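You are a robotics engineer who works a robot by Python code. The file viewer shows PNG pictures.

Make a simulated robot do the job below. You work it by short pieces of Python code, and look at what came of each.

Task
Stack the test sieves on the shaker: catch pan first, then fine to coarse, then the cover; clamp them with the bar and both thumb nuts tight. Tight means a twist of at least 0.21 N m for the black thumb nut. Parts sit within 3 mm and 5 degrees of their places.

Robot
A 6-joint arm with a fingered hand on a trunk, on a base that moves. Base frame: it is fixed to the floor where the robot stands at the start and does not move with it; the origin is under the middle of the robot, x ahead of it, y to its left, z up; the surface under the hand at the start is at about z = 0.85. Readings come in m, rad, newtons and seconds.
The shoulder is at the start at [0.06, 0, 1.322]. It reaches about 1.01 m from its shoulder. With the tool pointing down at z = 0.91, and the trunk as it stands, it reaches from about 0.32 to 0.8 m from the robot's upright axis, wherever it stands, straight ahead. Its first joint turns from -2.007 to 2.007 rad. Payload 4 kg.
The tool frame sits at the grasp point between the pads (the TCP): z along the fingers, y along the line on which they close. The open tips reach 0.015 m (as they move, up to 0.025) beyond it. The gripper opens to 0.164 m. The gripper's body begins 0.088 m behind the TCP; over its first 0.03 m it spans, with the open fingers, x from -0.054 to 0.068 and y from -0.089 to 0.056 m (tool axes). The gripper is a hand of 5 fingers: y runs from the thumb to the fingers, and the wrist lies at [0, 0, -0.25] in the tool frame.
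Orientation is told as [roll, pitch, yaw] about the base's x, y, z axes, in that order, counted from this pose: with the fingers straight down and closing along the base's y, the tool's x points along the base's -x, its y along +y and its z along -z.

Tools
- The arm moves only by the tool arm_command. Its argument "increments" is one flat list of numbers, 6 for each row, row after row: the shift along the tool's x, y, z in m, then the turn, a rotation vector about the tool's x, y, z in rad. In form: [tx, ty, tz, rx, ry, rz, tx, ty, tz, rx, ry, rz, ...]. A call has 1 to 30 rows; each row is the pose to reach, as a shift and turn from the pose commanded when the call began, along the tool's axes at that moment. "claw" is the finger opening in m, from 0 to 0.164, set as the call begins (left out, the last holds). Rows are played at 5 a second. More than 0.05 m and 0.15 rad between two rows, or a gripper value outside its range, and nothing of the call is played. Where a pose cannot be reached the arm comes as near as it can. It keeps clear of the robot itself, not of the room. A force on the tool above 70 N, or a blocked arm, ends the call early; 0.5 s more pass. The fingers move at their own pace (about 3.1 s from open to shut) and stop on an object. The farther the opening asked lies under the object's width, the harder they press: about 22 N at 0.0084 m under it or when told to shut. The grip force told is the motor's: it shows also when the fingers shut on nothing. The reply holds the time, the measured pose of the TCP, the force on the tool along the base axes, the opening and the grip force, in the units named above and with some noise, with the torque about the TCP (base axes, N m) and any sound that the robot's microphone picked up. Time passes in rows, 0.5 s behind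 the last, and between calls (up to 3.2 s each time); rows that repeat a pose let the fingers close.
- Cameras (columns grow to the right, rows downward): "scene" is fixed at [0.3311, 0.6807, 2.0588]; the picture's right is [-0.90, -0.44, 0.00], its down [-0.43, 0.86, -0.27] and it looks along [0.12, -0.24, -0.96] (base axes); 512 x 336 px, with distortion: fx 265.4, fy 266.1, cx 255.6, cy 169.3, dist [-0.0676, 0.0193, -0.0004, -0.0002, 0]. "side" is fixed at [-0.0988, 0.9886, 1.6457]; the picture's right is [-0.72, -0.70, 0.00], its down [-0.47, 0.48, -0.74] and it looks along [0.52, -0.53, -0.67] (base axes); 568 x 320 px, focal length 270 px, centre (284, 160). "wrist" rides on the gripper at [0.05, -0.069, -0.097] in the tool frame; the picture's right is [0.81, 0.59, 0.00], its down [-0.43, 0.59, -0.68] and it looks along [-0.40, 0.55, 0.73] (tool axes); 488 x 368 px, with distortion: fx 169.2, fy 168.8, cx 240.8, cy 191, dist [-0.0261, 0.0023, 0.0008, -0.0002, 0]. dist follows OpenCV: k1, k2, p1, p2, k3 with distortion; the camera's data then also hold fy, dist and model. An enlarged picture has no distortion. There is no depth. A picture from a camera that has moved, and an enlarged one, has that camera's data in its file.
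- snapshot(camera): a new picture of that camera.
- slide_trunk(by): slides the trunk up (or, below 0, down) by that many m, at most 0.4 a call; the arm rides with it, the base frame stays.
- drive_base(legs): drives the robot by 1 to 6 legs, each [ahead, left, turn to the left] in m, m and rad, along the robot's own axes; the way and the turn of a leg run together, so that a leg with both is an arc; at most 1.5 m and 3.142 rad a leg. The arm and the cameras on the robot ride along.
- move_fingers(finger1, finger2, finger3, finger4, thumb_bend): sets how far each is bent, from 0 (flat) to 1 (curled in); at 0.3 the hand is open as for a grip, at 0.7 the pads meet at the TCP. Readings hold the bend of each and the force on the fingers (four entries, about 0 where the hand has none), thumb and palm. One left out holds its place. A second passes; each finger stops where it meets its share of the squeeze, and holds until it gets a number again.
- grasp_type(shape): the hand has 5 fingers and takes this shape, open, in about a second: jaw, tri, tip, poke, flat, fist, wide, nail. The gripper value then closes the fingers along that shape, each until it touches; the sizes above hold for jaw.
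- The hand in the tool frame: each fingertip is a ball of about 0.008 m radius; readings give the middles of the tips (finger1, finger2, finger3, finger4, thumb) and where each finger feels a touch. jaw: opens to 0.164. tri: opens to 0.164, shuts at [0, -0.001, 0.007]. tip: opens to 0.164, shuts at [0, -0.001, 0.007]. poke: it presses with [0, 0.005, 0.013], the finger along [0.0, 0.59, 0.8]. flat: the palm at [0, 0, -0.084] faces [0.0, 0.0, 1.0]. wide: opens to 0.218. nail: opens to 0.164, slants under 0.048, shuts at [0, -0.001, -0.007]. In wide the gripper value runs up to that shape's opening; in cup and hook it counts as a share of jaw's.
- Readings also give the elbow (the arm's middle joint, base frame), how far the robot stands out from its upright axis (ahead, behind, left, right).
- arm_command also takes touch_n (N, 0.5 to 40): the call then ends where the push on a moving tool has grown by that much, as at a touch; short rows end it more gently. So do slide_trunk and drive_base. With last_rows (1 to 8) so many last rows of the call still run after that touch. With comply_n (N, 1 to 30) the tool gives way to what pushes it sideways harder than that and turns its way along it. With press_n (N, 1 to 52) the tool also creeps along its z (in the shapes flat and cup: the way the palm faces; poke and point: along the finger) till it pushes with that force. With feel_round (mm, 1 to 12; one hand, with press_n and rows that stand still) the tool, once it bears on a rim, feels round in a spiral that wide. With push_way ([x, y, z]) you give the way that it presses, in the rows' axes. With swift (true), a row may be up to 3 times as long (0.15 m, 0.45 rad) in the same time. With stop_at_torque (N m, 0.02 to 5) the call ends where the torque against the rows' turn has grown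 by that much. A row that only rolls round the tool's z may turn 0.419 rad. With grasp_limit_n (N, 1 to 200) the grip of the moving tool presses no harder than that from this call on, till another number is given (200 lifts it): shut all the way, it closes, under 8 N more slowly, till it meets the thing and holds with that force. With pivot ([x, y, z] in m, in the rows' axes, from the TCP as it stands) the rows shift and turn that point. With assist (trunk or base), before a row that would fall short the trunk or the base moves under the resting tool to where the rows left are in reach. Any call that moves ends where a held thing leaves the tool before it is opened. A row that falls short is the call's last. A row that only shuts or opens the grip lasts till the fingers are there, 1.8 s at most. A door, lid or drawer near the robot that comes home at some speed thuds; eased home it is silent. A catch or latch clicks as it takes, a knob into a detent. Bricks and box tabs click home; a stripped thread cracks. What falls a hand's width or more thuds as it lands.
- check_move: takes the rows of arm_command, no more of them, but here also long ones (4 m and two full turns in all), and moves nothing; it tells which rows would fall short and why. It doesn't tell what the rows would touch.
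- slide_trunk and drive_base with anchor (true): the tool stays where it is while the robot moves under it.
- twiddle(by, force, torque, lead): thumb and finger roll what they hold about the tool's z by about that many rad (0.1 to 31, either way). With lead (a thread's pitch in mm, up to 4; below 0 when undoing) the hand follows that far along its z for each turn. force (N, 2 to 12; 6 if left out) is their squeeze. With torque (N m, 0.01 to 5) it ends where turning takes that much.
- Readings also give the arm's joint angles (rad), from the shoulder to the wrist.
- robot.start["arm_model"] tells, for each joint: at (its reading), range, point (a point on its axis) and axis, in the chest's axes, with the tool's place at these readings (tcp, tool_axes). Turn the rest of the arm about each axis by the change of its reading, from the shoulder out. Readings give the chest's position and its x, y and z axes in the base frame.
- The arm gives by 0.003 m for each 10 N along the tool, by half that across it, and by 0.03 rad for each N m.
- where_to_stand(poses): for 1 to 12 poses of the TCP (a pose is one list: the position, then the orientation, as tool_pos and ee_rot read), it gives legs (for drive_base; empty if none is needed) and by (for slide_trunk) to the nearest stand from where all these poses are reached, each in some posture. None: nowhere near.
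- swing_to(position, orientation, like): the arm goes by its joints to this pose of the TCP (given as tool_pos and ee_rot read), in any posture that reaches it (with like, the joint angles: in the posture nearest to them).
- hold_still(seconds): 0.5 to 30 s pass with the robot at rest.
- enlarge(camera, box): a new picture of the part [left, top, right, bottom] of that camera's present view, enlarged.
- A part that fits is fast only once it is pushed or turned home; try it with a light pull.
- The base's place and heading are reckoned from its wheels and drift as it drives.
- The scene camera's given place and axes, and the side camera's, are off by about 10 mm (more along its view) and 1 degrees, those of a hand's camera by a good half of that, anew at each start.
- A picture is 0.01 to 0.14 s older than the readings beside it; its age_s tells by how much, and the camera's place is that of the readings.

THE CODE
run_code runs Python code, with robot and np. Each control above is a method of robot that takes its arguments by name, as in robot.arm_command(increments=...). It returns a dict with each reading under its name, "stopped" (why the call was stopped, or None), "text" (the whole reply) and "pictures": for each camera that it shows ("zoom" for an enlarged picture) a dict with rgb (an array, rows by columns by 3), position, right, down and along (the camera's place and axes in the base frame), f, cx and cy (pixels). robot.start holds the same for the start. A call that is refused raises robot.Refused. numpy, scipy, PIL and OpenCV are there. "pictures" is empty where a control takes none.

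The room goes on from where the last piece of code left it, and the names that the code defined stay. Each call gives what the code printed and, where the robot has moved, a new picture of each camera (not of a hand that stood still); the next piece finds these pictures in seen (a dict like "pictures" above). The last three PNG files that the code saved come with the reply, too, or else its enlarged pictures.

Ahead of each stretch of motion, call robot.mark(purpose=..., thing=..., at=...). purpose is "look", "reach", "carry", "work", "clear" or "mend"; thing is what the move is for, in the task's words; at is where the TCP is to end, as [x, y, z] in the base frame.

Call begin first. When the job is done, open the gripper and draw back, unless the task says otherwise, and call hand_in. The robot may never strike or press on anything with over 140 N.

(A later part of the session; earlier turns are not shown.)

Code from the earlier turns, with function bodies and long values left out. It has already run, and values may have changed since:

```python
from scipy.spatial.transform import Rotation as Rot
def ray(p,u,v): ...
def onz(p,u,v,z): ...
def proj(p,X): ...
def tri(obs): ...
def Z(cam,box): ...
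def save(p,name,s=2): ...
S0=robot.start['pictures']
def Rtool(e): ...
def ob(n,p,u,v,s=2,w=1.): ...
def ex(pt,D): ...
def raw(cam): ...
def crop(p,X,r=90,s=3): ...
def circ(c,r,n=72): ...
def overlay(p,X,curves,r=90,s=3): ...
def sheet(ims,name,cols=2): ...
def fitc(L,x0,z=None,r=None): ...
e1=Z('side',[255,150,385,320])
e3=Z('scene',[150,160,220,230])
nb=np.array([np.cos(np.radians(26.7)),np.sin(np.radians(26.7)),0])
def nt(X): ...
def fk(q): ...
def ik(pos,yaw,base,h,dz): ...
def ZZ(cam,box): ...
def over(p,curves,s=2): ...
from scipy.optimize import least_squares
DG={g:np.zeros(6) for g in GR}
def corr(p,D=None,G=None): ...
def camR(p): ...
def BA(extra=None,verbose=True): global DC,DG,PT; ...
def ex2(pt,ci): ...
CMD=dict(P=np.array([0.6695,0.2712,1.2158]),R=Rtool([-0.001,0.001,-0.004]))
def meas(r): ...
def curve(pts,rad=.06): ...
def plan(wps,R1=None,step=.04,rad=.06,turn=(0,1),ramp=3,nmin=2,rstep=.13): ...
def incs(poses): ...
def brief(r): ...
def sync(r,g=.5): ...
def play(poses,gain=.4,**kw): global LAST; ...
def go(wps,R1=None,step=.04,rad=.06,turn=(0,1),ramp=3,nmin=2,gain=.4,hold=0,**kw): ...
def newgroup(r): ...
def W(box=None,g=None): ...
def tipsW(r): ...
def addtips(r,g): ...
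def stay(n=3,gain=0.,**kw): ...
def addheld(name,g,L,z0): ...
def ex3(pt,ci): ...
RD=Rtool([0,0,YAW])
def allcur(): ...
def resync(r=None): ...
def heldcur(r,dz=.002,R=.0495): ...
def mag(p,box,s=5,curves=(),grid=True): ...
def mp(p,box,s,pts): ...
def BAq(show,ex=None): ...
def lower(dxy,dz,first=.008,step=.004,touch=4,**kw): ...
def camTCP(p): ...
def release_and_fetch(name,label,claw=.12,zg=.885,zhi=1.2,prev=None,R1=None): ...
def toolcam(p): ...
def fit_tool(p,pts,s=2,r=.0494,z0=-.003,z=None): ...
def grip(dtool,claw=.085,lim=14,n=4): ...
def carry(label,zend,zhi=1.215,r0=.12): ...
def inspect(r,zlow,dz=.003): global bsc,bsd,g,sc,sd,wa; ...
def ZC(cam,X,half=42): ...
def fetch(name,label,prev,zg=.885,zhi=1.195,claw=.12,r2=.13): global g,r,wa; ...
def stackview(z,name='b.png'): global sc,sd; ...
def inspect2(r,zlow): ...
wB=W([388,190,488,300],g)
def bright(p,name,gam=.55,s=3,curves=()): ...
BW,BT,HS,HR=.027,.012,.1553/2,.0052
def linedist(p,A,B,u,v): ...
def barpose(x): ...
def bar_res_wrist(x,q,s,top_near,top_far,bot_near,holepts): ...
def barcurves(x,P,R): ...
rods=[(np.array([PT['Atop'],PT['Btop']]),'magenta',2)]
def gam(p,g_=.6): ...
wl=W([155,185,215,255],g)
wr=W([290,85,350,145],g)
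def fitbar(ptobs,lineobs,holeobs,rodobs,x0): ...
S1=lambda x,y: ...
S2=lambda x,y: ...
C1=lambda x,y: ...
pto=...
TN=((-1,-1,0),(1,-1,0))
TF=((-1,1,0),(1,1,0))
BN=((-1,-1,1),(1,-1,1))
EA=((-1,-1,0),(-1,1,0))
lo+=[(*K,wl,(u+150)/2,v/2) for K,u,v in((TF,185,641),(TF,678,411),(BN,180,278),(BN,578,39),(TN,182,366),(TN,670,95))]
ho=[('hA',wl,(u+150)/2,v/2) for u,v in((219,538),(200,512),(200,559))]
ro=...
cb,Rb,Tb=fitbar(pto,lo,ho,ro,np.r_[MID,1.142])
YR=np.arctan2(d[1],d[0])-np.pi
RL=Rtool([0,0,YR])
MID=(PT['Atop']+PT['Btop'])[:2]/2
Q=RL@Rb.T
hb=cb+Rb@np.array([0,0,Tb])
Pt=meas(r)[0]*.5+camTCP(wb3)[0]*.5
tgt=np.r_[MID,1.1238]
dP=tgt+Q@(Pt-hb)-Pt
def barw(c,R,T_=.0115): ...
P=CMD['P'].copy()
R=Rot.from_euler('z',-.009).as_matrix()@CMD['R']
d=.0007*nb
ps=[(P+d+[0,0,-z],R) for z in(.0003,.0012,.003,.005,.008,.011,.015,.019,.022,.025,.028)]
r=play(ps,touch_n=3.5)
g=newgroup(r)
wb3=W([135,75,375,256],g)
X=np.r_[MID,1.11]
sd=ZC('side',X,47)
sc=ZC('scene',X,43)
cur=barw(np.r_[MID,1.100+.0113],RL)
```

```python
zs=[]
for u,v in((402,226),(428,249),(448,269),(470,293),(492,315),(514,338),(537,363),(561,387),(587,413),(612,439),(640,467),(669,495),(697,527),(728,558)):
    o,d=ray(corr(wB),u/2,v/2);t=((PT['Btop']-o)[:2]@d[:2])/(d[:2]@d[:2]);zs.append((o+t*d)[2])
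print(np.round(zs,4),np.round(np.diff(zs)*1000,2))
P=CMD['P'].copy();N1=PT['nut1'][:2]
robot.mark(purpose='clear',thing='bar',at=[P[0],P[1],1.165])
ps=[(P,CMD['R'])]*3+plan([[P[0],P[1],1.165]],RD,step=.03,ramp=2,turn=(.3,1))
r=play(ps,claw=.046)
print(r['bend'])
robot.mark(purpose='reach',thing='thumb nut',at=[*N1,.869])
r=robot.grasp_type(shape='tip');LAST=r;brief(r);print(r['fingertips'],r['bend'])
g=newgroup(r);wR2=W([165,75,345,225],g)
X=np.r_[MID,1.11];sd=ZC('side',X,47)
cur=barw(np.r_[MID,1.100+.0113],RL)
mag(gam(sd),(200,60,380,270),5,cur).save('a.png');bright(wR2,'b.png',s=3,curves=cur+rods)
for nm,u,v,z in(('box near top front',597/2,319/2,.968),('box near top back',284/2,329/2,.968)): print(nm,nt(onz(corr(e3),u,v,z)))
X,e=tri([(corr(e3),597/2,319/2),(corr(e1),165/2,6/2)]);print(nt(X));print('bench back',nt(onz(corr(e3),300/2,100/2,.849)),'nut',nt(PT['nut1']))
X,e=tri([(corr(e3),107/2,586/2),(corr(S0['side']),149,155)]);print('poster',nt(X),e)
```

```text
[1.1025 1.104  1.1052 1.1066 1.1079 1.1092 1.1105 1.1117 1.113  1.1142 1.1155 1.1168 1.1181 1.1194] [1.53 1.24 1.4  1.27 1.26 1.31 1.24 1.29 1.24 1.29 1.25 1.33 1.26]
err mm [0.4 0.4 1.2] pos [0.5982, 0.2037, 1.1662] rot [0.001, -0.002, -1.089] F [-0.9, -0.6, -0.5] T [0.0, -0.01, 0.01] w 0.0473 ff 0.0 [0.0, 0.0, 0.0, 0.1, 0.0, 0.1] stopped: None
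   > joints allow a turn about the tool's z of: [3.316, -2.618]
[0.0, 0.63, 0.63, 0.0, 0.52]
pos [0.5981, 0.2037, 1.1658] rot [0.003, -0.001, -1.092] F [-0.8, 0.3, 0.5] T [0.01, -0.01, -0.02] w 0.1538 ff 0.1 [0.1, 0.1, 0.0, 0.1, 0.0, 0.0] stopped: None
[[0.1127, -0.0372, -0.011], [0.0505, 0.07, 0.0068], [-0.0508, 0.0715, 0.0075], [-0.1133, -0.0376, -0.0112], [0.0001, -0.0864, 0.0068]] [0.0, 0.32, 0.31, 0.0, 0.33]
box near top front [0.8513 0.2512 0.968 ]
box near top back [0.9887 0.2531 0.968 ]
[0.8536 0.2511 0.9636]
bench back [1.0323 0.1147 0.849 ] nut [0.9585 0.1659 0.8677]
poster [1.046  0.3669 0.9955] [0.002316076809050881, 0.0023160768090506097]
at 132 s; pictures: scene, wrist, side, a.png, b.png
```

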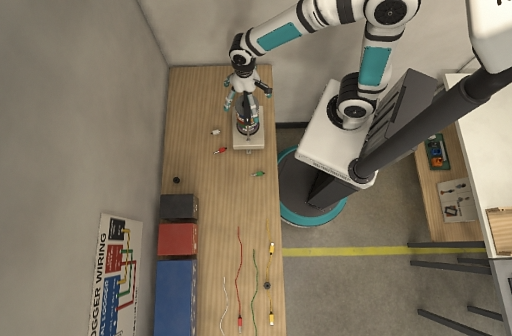

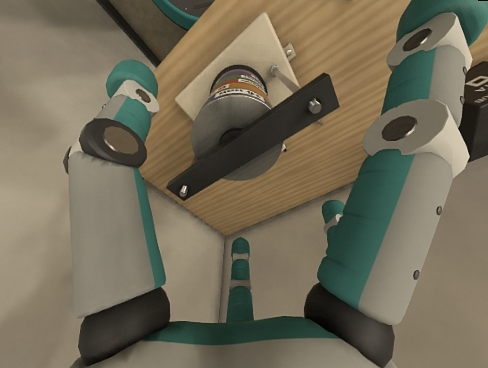

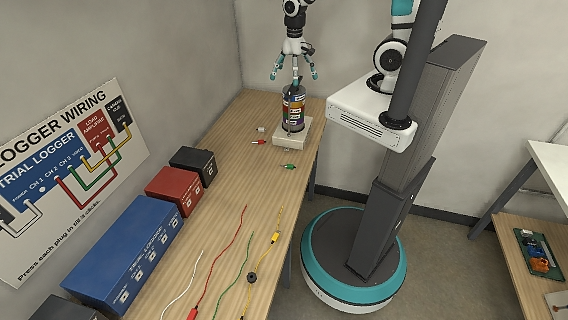

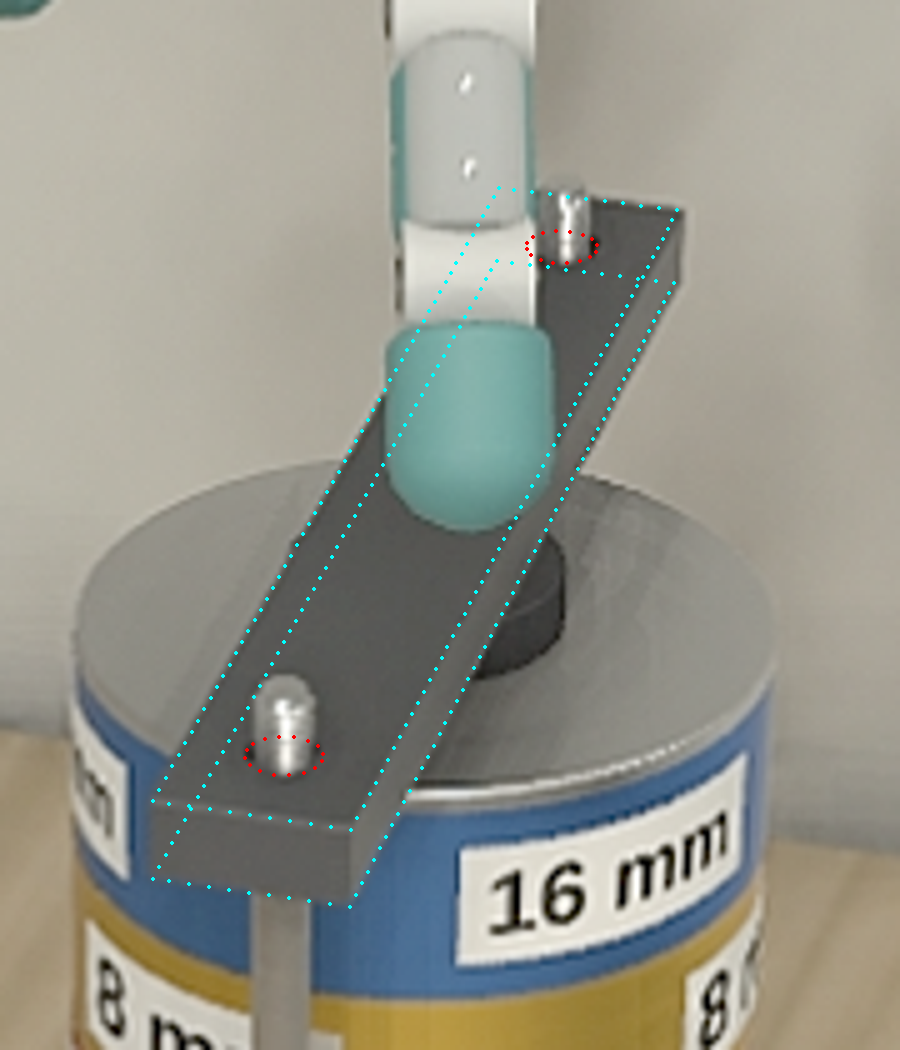

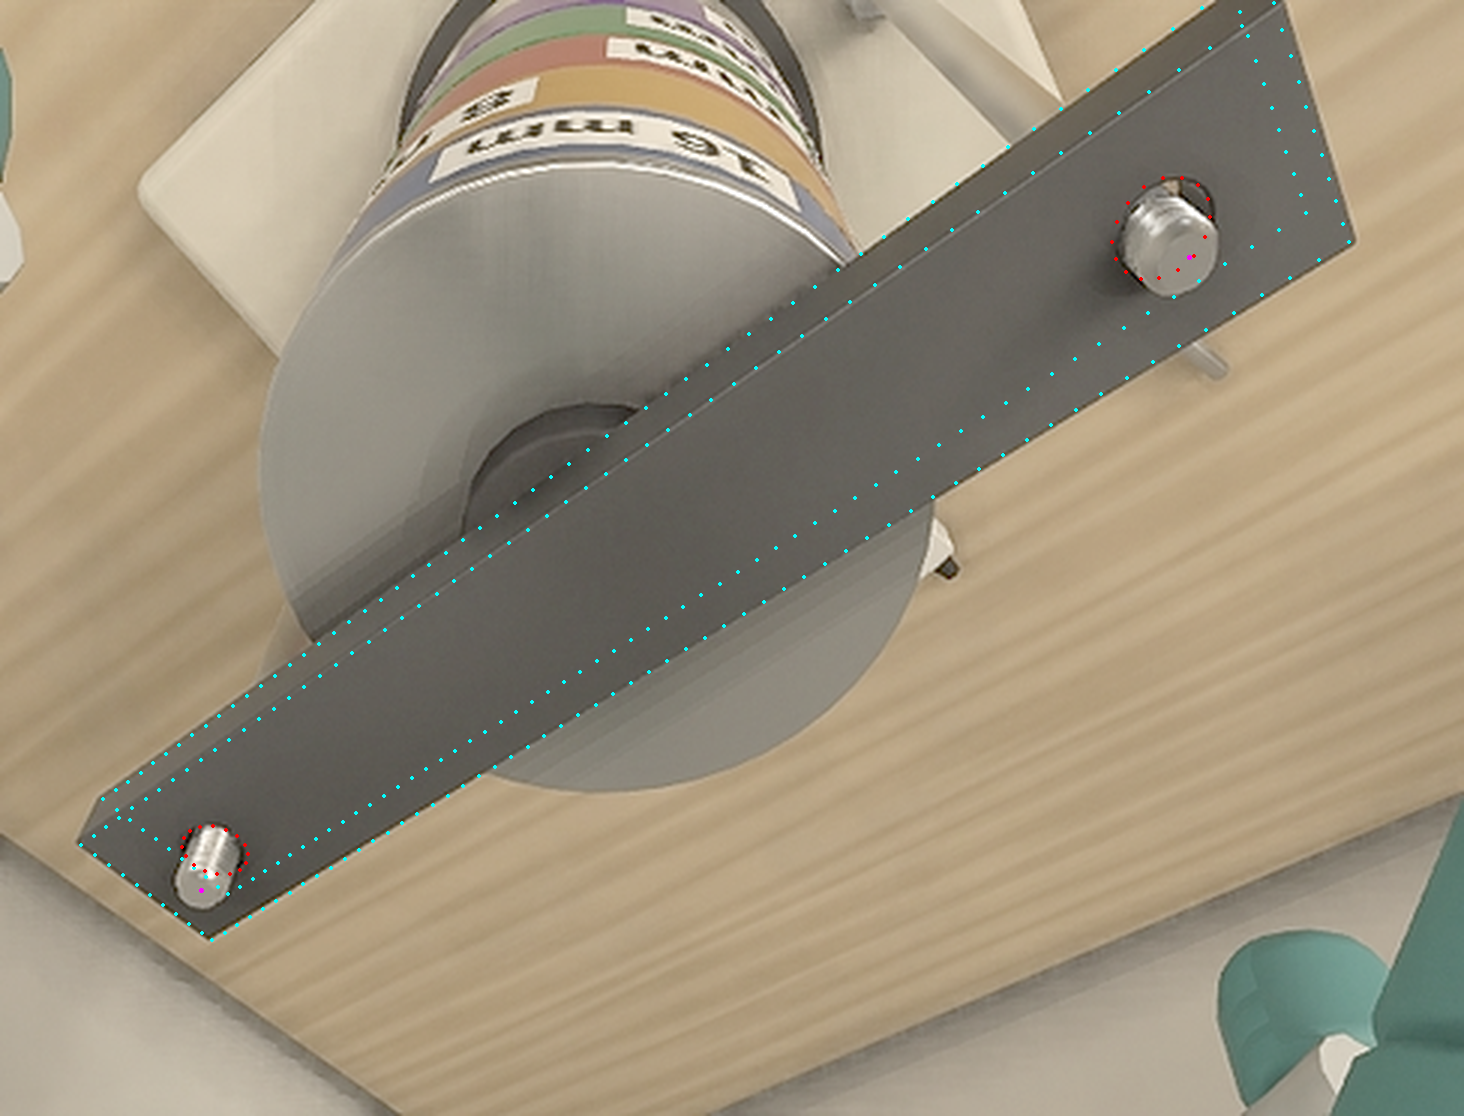

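```python
ob('Btop',wR2,1183,262,3,w=.6);ob('Atop',wR2,200,893,3,w=.6)
RN=Rtool([0,0,np.radians(-19)])
r=go([[*N1,1.18],[*N1,.897]],RN,step=.042,rad=.13,ramp=3.5,turn=(.05,.7),claw=.046,grasp_limit_n=12)
print(r['fingertips'],r['bend'],r['joint angles'])
g=newgroup(r);wa=W([190,125,290,215],g);print(camTCP(wa))
bright(wa,'a.png',s=2,curves=[(circ(PT['nut1'],.0155,36),'red',1),(PT['nut1'][None],'magenta',2)])
sd=ZC('side',np.r_[N1,.93],55);save(sd,'b.png');sc=ZC('scene',np.r_[N1,.93],50);save(sc,'c.png')
```

```text
err mm [-1.1  1.4 -0.9] pos [0.7807, 0.5803, 0.8961] rot [0.001, 0.0, -0.334] F [0.8, -1.1, 0.0] T [0.03, 0.0, -0.01] w 0.0453 ff 0.1 [0.0, 0.1, 0.0, 0.0, 0.0, 0.0] stopped: None
   > joints allow a turn about the tool's z of: [3.491, -2.443]
[[0.1127, -0.0372, -0.011], [0.0181, 0.0254, 0.006], [-0.0185, 0.025, 0.0061], [-0.1133, -0.0376, -0.0112], [0.0003, -0.0309, 0.0068]] [0.0, 0.59, 0.59, 0.0, 0.59] [-0.689, 1.391, 0.0, 0.784, 0.002, 0.962, -0.553]
(array([0.7815, 0.5804, 0.8961]), array([ 0.0007, -0.0022, -0.3304]))
at 136 s; pictures: scene, wrist, side, a.png, b.png, c.png
```

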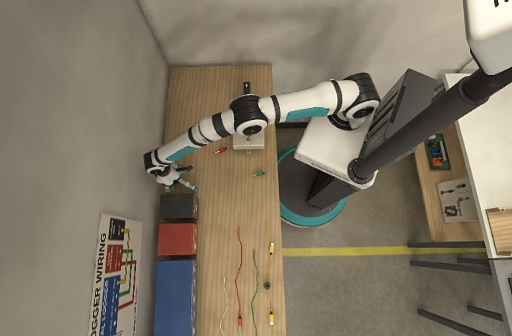

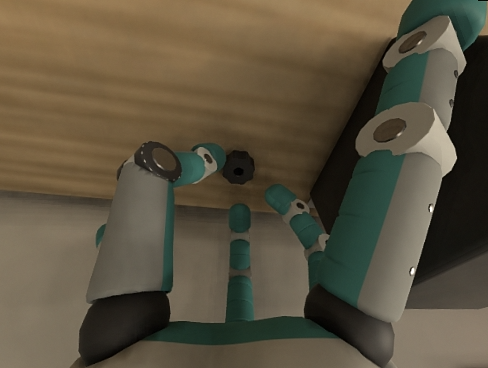

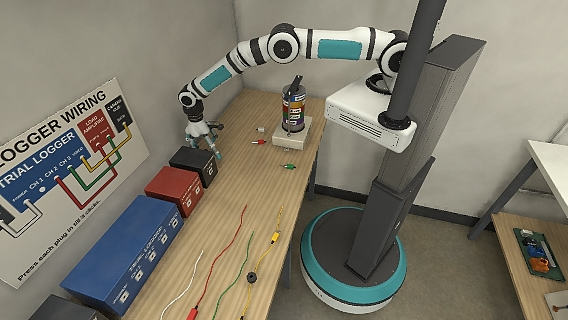

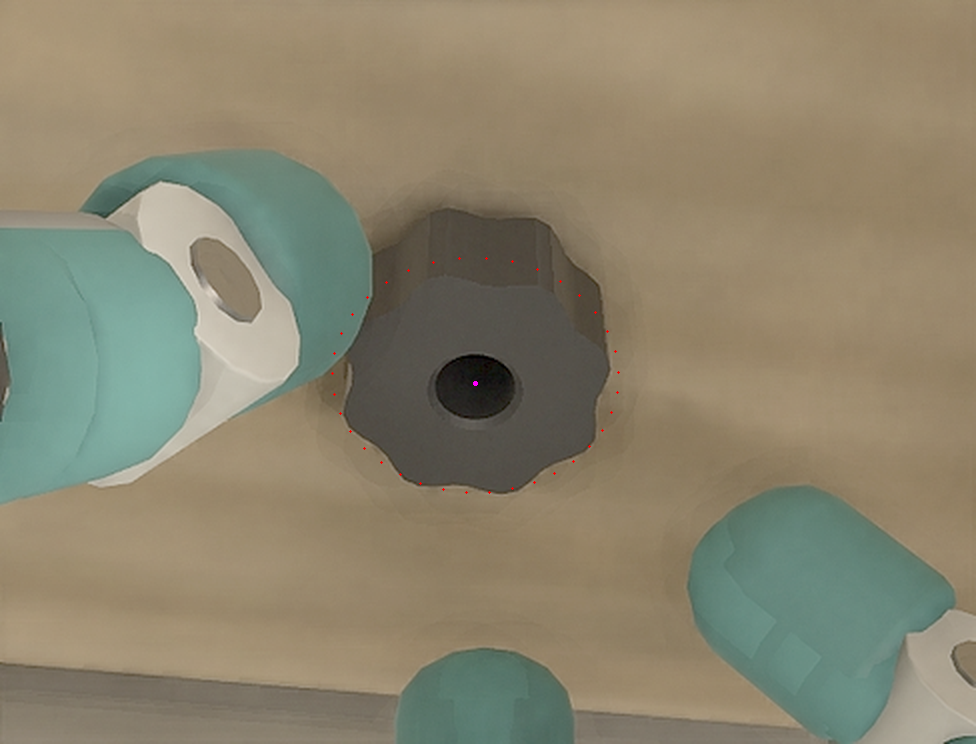

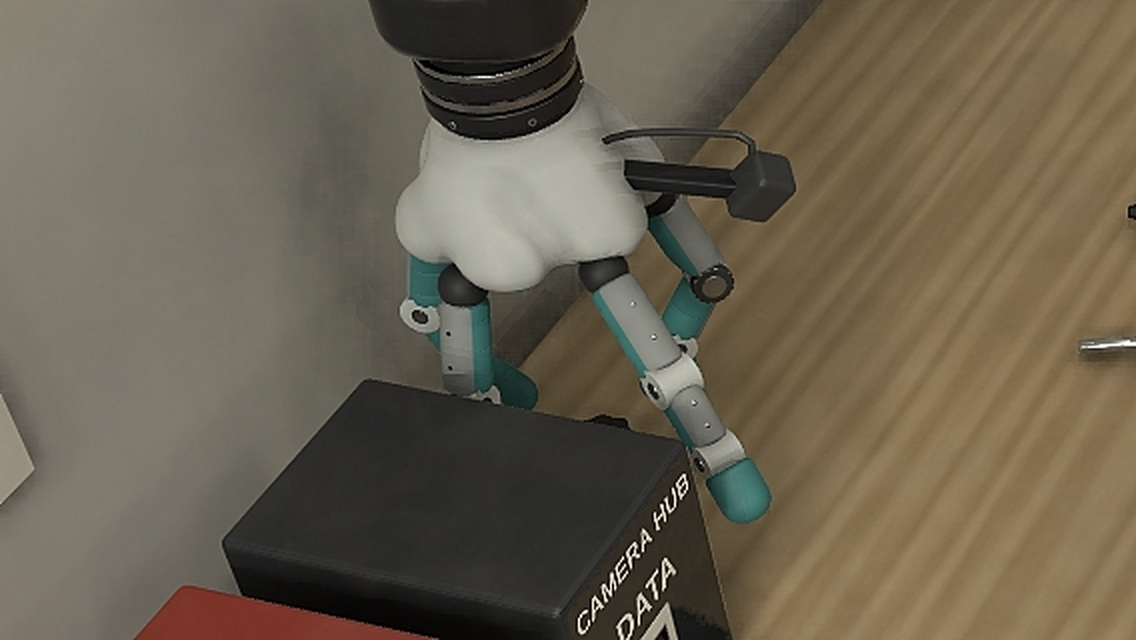

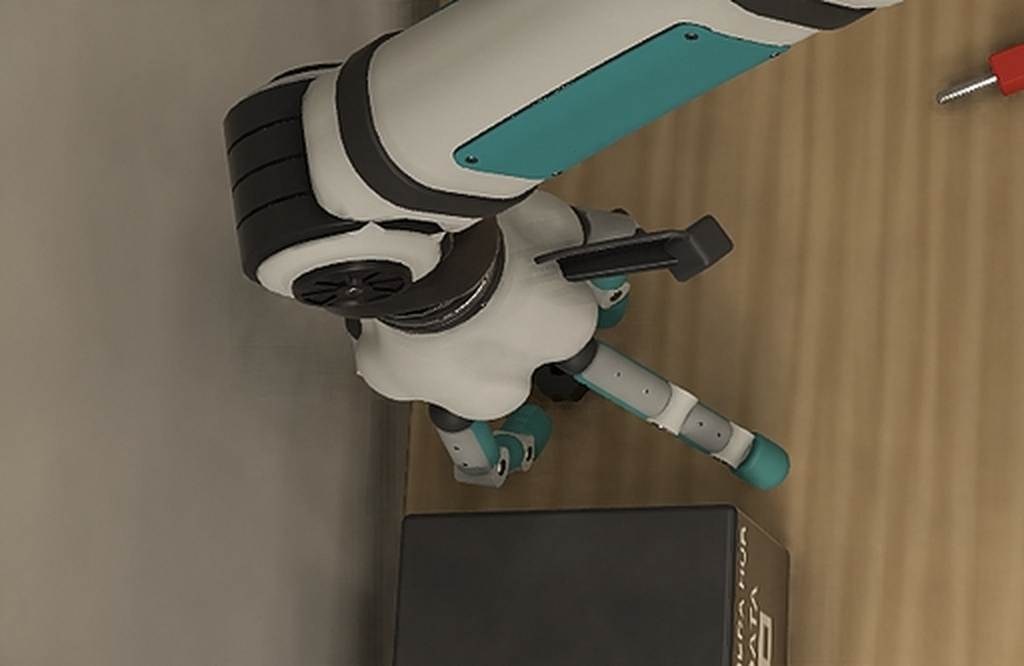

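```python
q=corr(toolcam(wa));x=onz(q,476/2,389/2,.0286);print(x)
lob=[(440,277),(545,290),(608,362),(592,443),(510,492),(410,481),(345,415)]
print(fitc([(toolcam(wa),u/2,v/2) for u,v in lob],np.r_[x,.0145],z=.0286))
print([np.round(np.degrees(np.arctan2(*((onz(q,u/2,v/2,.0286)-x)[[1,0]])))) for u,v in lob])
d=CMD['R']@np.array([x[0]+.0003,x[1],0]);P=CMD['P'].copy()
r=go([P+d+[0,0,-.009],P+d+[0,0,-.027]],step=.009,rad=.005,ramp=1.5,gain=0)
r=stay(4,claw=.012,grasp_limit_n=10)
print(r['fingertips'],r['bend'])
g=newgroup(r);wa=W([190,145,290,235],g);print(camTCP(wa));bright(wa,'a.png',s=2)
```

```text
[-0.0012 -0.0005  0.0286]
(array([-0.0015, -0.0002,  0.0286,  0.0148]), array([ 0. , -0. , -0. ,  0.1, -0. , -0. ,  0. ]))
[np.float64(-68.0), np.float64(-23.0), np.float64(23.0), np.float64(66.0), np.float64(112.0), np.float64(157.0), np.float64(-157.0)]
err mm [ 0.3 -0.5  0.4] pos [0.7823, 0.5782, 0.87] rot [0.001, 0.0, -0.334] F [-0.5, -0.5, -0.5] T [-0.03, 0.01, 0.0] w 0.0453 ff 0.1 [0.0, 0.0, 0.0, 0.0, 0.0, 0.0] stopped: None
   > joints allow a turn about the tool's z of: [3.491, -2.443]
err mm [ 0.3 -0.4  0.4] pos [0.7823, 0.5783, 0.87] rot [0.001, 0.0, -0.334] F [-0.6, 0.0, -0.1] T [0.02, -0.03, 0.02] w 0.0231 ff 8.1 [0.0, 4.8, 4.1, 0.0, 7.2, 0.0] stopped: None
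   > mean force: [0.14, 0.04, 0.34]
   > touch: [-, [0.0074, 0.0128, 0.0071], [-0.0075, 0.0119, 0.0074], -, [0.0006, -0.0128, 0.0074]]
   > joints allow a turn about the tool's z of: [3.491, -2.443]
[[0.0982, -0.0321, 0.0014], [0.0112, 0.0173, 0.0073], [-0.0114, 0.0156, 0.006], [-0.0972, -0.0312, 0.0022], [-0.0002, -0.0194, 0.0073]] [0.19, 0.64, 0.64, 0.2, 0.65]
(array([0.7828, 0.5782, 0.8678]), array([ 0.002 , -0.0027, -0.3307]))
at 140 s; pictures: scene, wrist, side, a.png
```

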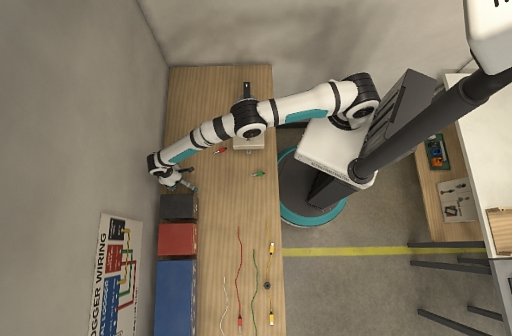

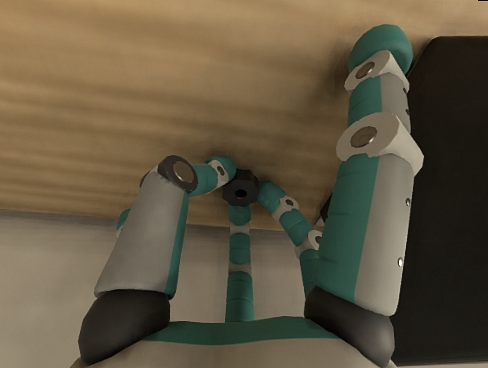

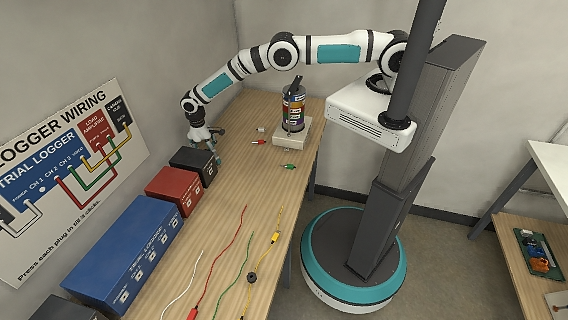

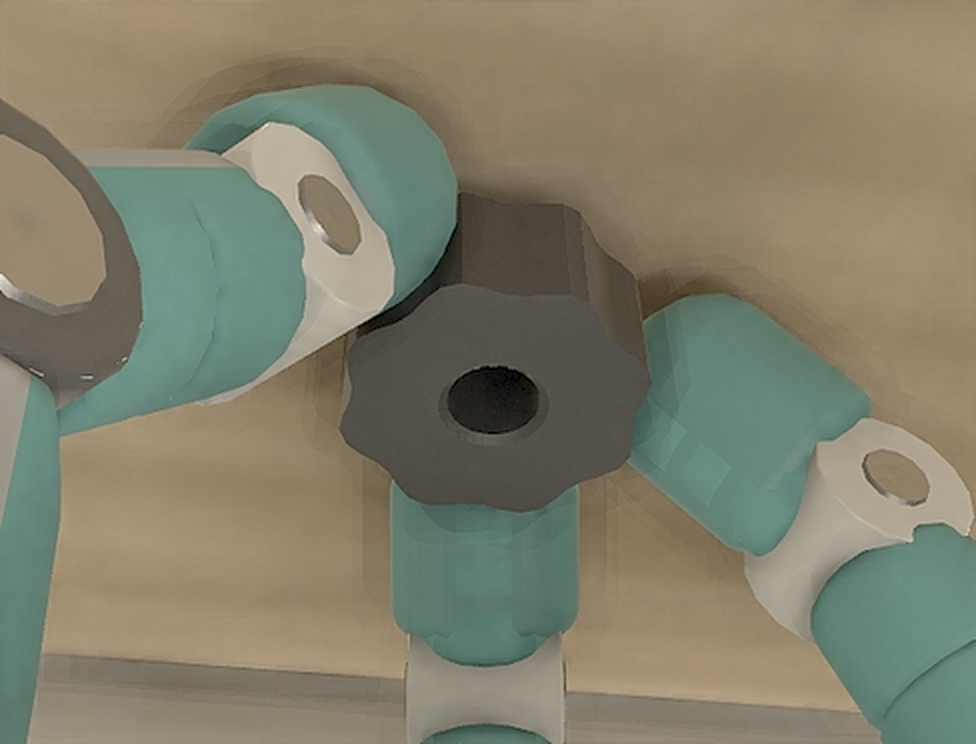

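```python
NR=.0148
def nutfit(p,lob,s=2):
    x,e=fitc([(toolcam(p),u/s,v/s) for u,v in lob],np.array([0,0,0,NR]),r=NR);print('nut top in tool',x,e);return x[:3]
xn=nutfit(wa,[(458,285),(575,298),(650,383),(627,462),(535,511),(415,498),(341,432),(352,345)])
RS=Rtool([0,0,np.radians(-30)]);A=PT['Atop'];T=A[:2]-(RS@xn)[:2]
robot.mark(purpose='carry',thing='thumb nut',at=[*T,1.138])
P=CMD['P'].copy()
r=go([[P[0],P[1],1.185],[*T,1.185],[*T,1.148]],RS,rad=[.15,.035],step=.042,ramp=3.5,turn=(.3,.9))
print(r['fingertips'],r['bend'])
g=newgroup(r);wa=W([190,125,290,225],g);print(camTCP(wa));bright(wa,'a.png',s=2,curves=rods)
sd=ZC('side',A+[0,0,.01],47);sc=ZC('scene',A+[0,0,.01],43)
mag(gam(sd),(224,100,344,220),8,rods).save('b.png');save(sc,'c.png')
```

```text
nut top in tool [ 0.0003  0.0006 -0.0006  0.0148] [-0.   0.  -0.1  0.1  0.1 -0.1  0.   0. ]
err mm [-0.  -0.2  1. ] pos [0.6307, 0.1314, 1.149] rot [-0.001, 0.003, -0.524] F [-0.7, 0.3, -0.7] T [-0.03, 0.03, 0.02] w 0.0231 ff 10.1 [0.0, 6.2, 5.7, 0.1, 9.1, 0.1] stopped: None
   > touch: [-, [0.0077, 0.0133, 0.0078], [-0.0088, 0.0111, 0.0061], -, [0.0002, -0.0133, 0.0065]]
   > joints allow a turn about the tool's z of: [4.014, -1.92]
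[[0.0897, -0.0292, 0.0038], [0.0112, 0.0173, 0.0073], [-0.0114, 0.0156, 0.006], [-0.0897, -0.0282, 0.0058], [-0.0006, -0.0176, 0.006]] [0.27, 0.64, 0.64, 0.27, 0.65]
(array([0.6317, 0.1311, 1.1482]), array([-0.002 ,  0.0024, -0.5214]))
at 144 s; pictures: scene, wrist, side, a.png, b.png, c.png
```

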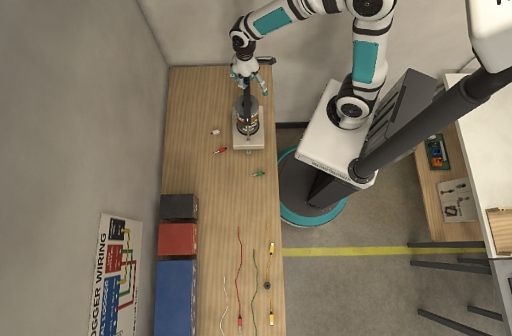

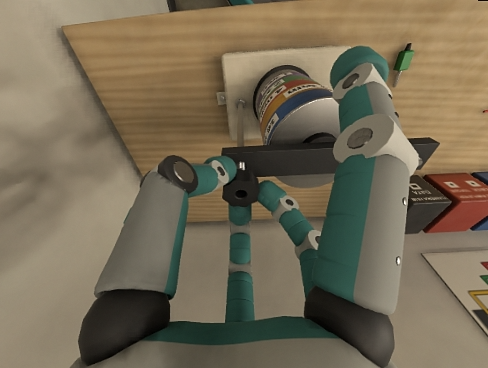

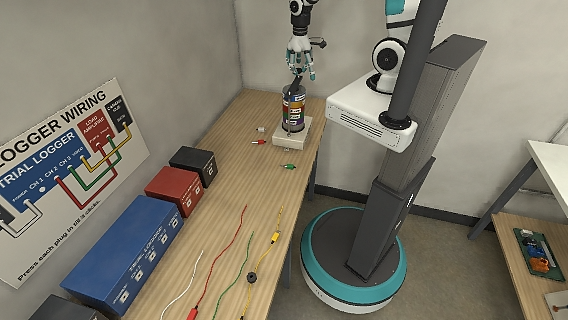

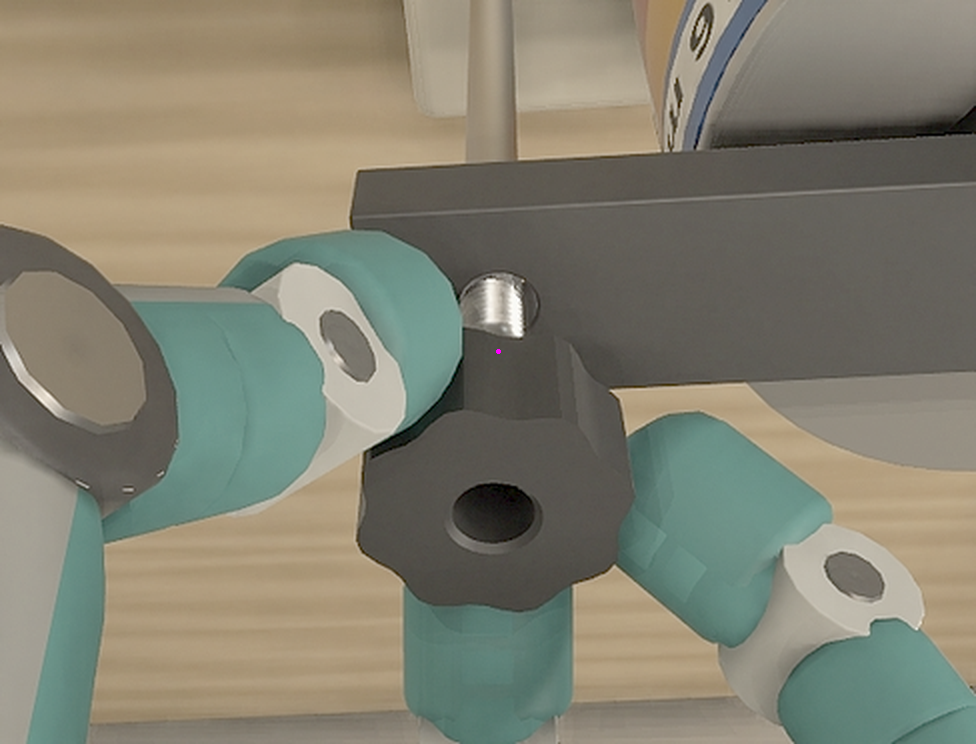

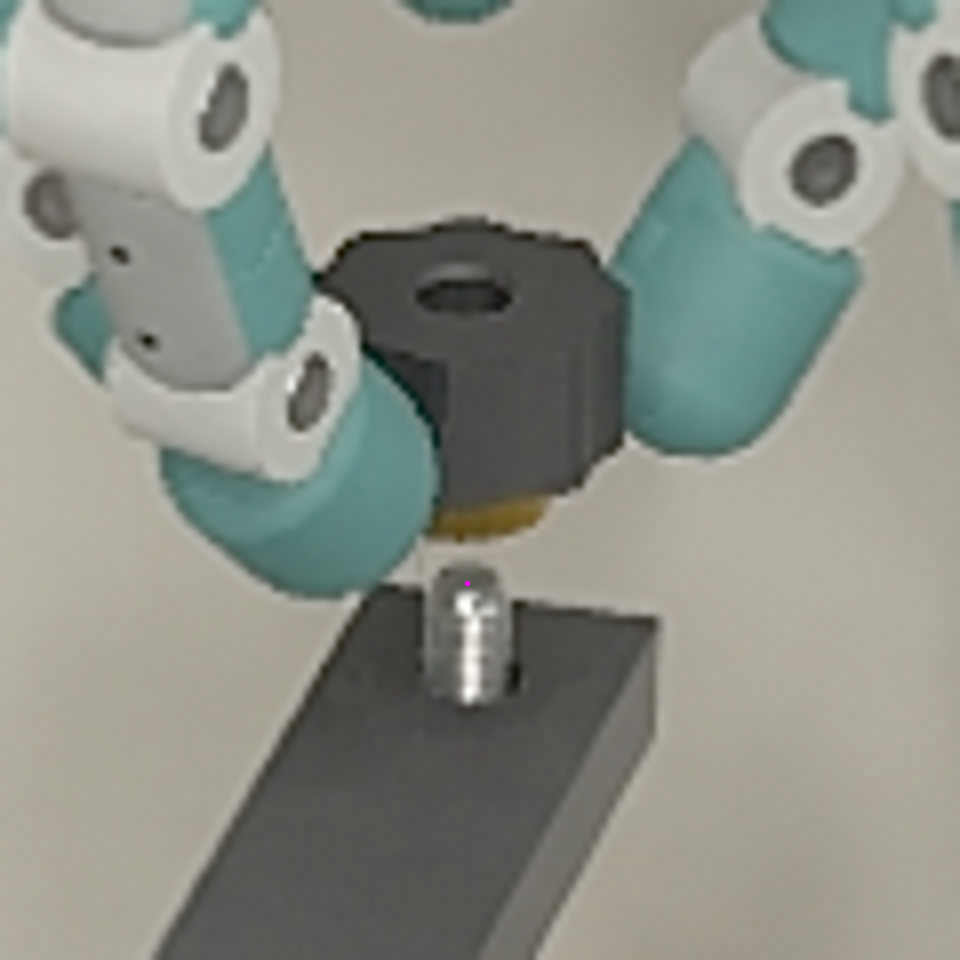

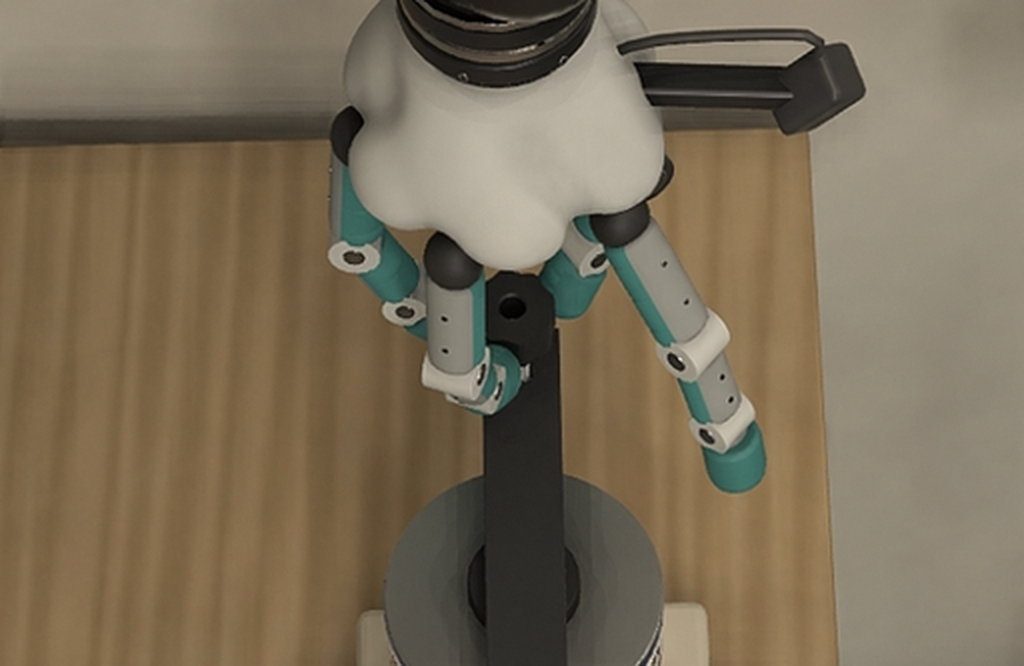

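```python
def nut_offset(lob,rodpts,side_nut,side_rod,rod,extra=()):
    xn=nutfit(wa,lob)
    # world position of the nut's top centre from side (+scene) and tool pose
    Pc,ec=camTCP(wa);Rc=Rtool(ec);Xw=Pc+Rc@xn;print('nut by wrist pose',Xw,'by reading',meas(LAST)[0]+Rc@xn)
    # lateral offsets seen in each picture, nut axis vs rod axis
    q=corr(wa);o=q['position']
    def lateral(q,u,v,X):
        o,d=ray(q,u,v);n=np.cross(d,[0,0,1.]);n/=np.linalg.norm(n);return n,(o-X)@n
    L=[lateral(q,u/2,v/2,rod) for u,v in rodpts];n1=np.mean([l[0] for l in L],0);rod1=np.mean([l[1] for l in L]);nut1=(Xw-rod)@n1
    n2,nut2=lateral(corr(sd),*side_nut,rod);_,rod2=lateral(corr(sd),*side_rod,rod)
    print('wrist',n1,1000*rod1,1000*nut1,'side',n2,1000*rod2,1000*nut2)
    d=np.linalg.solve(np.array([n1[:2],n2[:2]]),[rod1-nut1,rod2-nut2]);print('move mm',1000*d);return d
d=nut_offset([(462,411),(563,419),(635,495),(613,567),(527,611),(425,602),(357,540),(366,452)],[(466,160),(519,158),(469,5),(513,5)],(224+464/8,100+292/8),(224+469/8,100+640/8),A)
print(tri([(corr(sd),224+464/8,100+290/8),(corr(sc),256,152.5)]))
```

```text
nut top in tool [ 0.0004  0.0004 -0.0012  0.0148] [-0.4 -0.   0.1  0.1 -0.  -0.  -0.2  0.5]
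nut by wrist pose [0.6316 0.1317 1.1494] by reading [0.6306 0.1319 1.1502]
wrist [ 0.4002 -0.9153  0.    ] 0.9011792598326265 0.9153432191372186 side [-0.762  -0.6476  0.    ] 0.2234094505675194 -1.372164865202328
move mm [-1.5363 -0.6562]
(array([0.6327, 0.1318, 1.1478]), [0.00026297455357866356, 0.000262974553578644])
at 144 s; pictures: none, as the robot has not moved
```

```python
r=lower([-.0012,-.0005],.018,first=.004,step=.0025,touch=2.5)
g=newgroup(r);wa=W([190,125,290,225],g);print(camTCP(wa));bright(wa,'a.png',s=2,curves=rods)
sd=ZC('side',A+[0,0,.01],47)
axis=lambda X:[(np.array([X+[0,0,z] for z in np.arange(-.01,.03,.002)]),'magenta',1.5)]
mag(gam(sd),(224,100,344,220),8,axis(A)).save('b.png')
```

```text
err mm [ 0.3 -0.5  7.2] pos [0.6298, 0.1305, 1.1376] rot [-0.001, 0.003, -0.524] F [1.4, 0.0, -1.8] T [-0.01, 0.03, 0.0] w 0.0232 ff 10.3 [0.1, 6.8, 6.4, 0.1, 9.0, 0.1] stopped: stopped in row 7: the force on the tool changed by as much as was asked; the commanded pose now lies on the row's line, as far along as the tool got
   > touch: [-, [0.0076, 0.013, 0.0065], [-0.008, 0.0117, 0.0076], -, [-0.0005, -0.0126, 0.0059]]
   > joints allow a turn about the tool's z of: [4.014, -1.92]
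   > stopped in row 7: the force on the tool changed by as much as was asked; the commanded pose now lies on the row's line, as far along as the tool got
(array([0.6304, 0.1309, 1.1364]), array([-0.0014, -0.0015, -0.5221]))
at 146 s; pictures: scene, wrist, side, a.png, b.png
```

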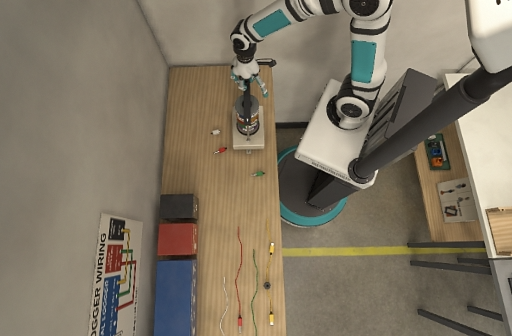

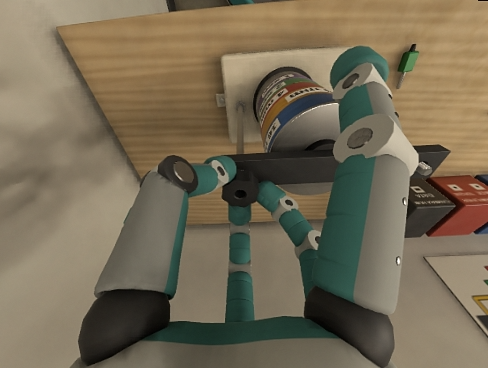

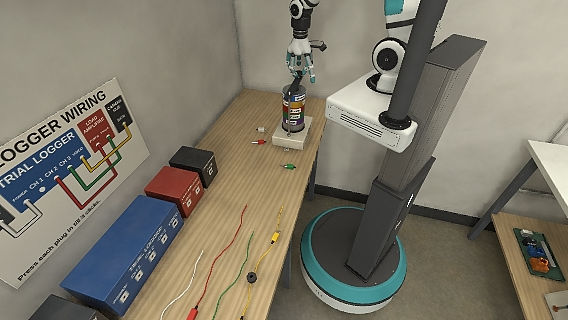

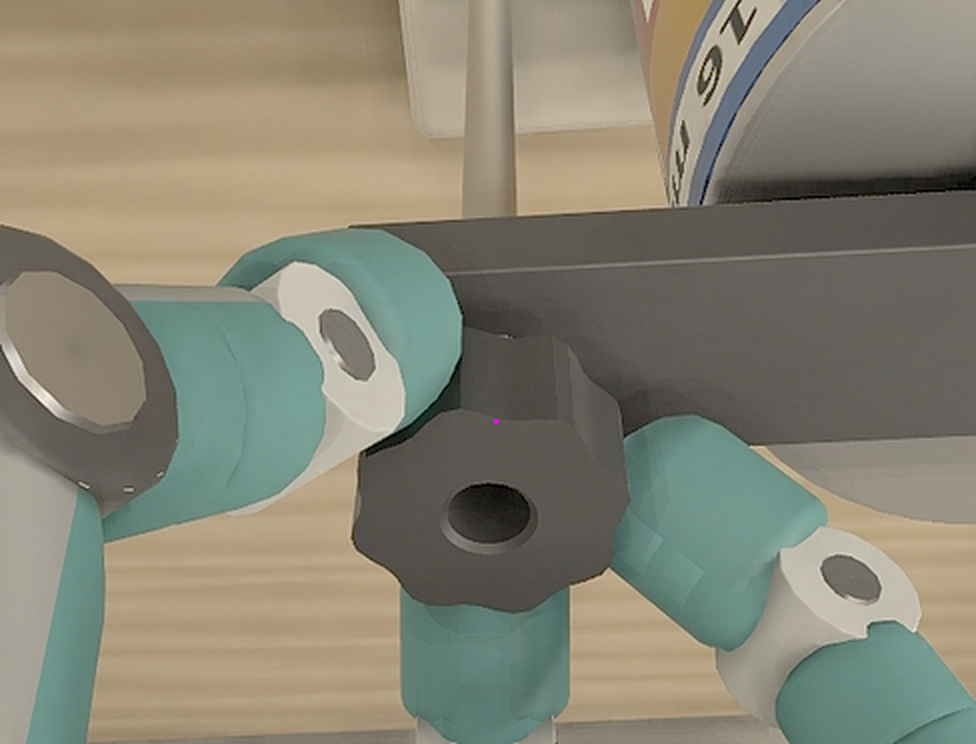

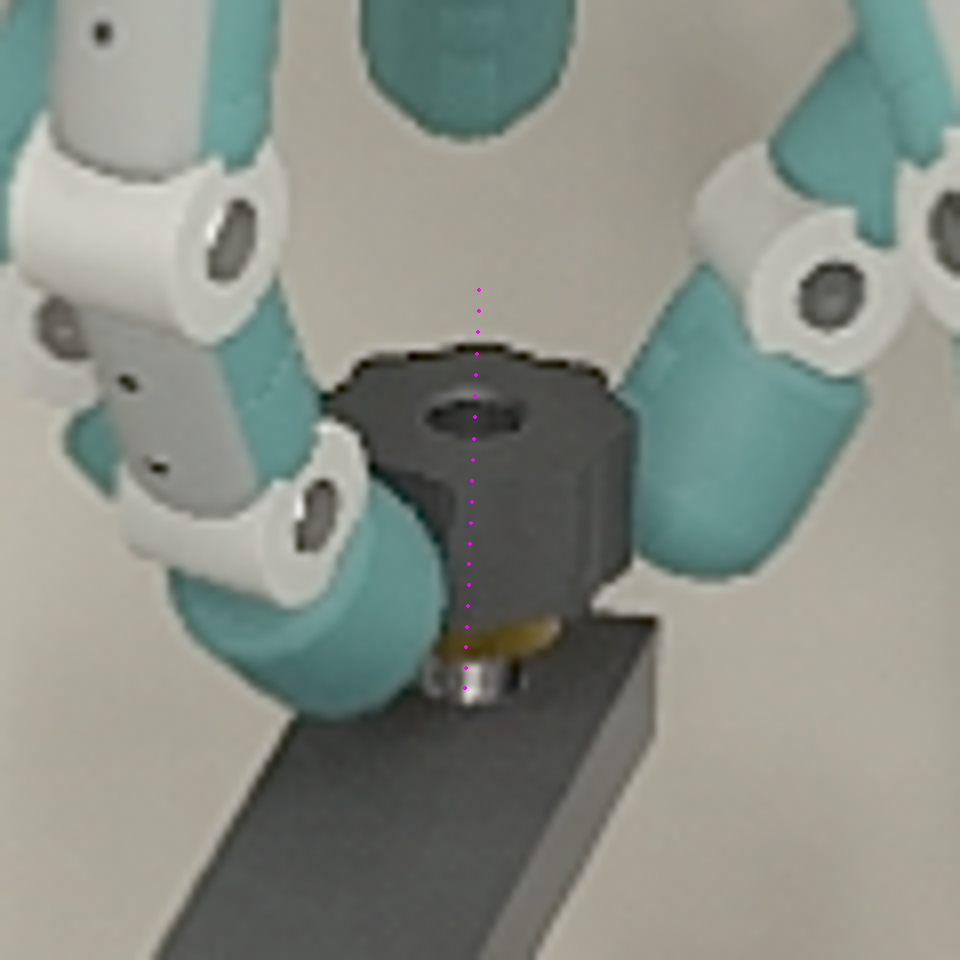

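```python
robot.mark(purpose='work',thing='thumb nut',at=[.630,.131,1.131])
r=robot.twiddle(by=6.3,force=6,torque=.1,lead=1.25);LAST=r
print(r['text'])
def nutlook(X):
    global g,wa,sd
    g=newgroup(LAST);wa=W([190,125,290,225],g);print(camTCP(wa));bright(wa,'a.png',s=2,curves=rods)
    sd=ZC('side',X+[0,0,.01],47);mag(gam(sd),(224,100,344,220),8,axis(X)).save('b.png')
nutlook(A)
```

```text
time: 165.4
tool_pos: [0.6303, 0.1308, 1.1362]
ee_rot: [0.001, -0.003, 2.602]
wrist_force: [0.0, 0.0, 0.3]
mean force: [-0.13, -0.19, 0.3]
ft_torque: [0.01, 0.0, -0.01]
gripper_width: 0.0321
finger_force: 0.1
shape: tip
bend: [0.0, 0.62, 0.62, 0.0, 0.62]
finger forces: [0.1, 0.0, 0.0, 0.0, 0.0, 0.0]
fingertips: [[0.111, -0.0367, -0.0088], [0.0142, 0.0206, 0.0066], [-0.0143, 0.0181, 0.0067], [-0.1113, -0.0363, -0.0091], [-0.0002, -0.024, 0.0065]]
joint angles: [-0.007, 0.182, 0.0, 2.229, 0.002, 0.735, 2.112]
elbow: [0.332, 0.129, 1.6645]
trunk travel left (down, up): [-0.85, 0.14]
robot x, y, heading: [0.1707, 0.1263, -0.004]
stands out: [0.587, 0.321, 0.308, 0.308]
chest position: [0.1709, 0.129, 1.3212]
chest axes: [[1.0, -0.0044, -0.001], [0.0044, 1.0, -0.0009], [0.001, 0.0009, 1.0]]
fingers rolled: 6.301
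strokes: 3
(array([0.6305, 0.1305, 1.137 ]), array([ 0.0022, -0.0043,  2.601 ]))
at 165 s; pictures: scene, wrist, side, a.png, b.png
```

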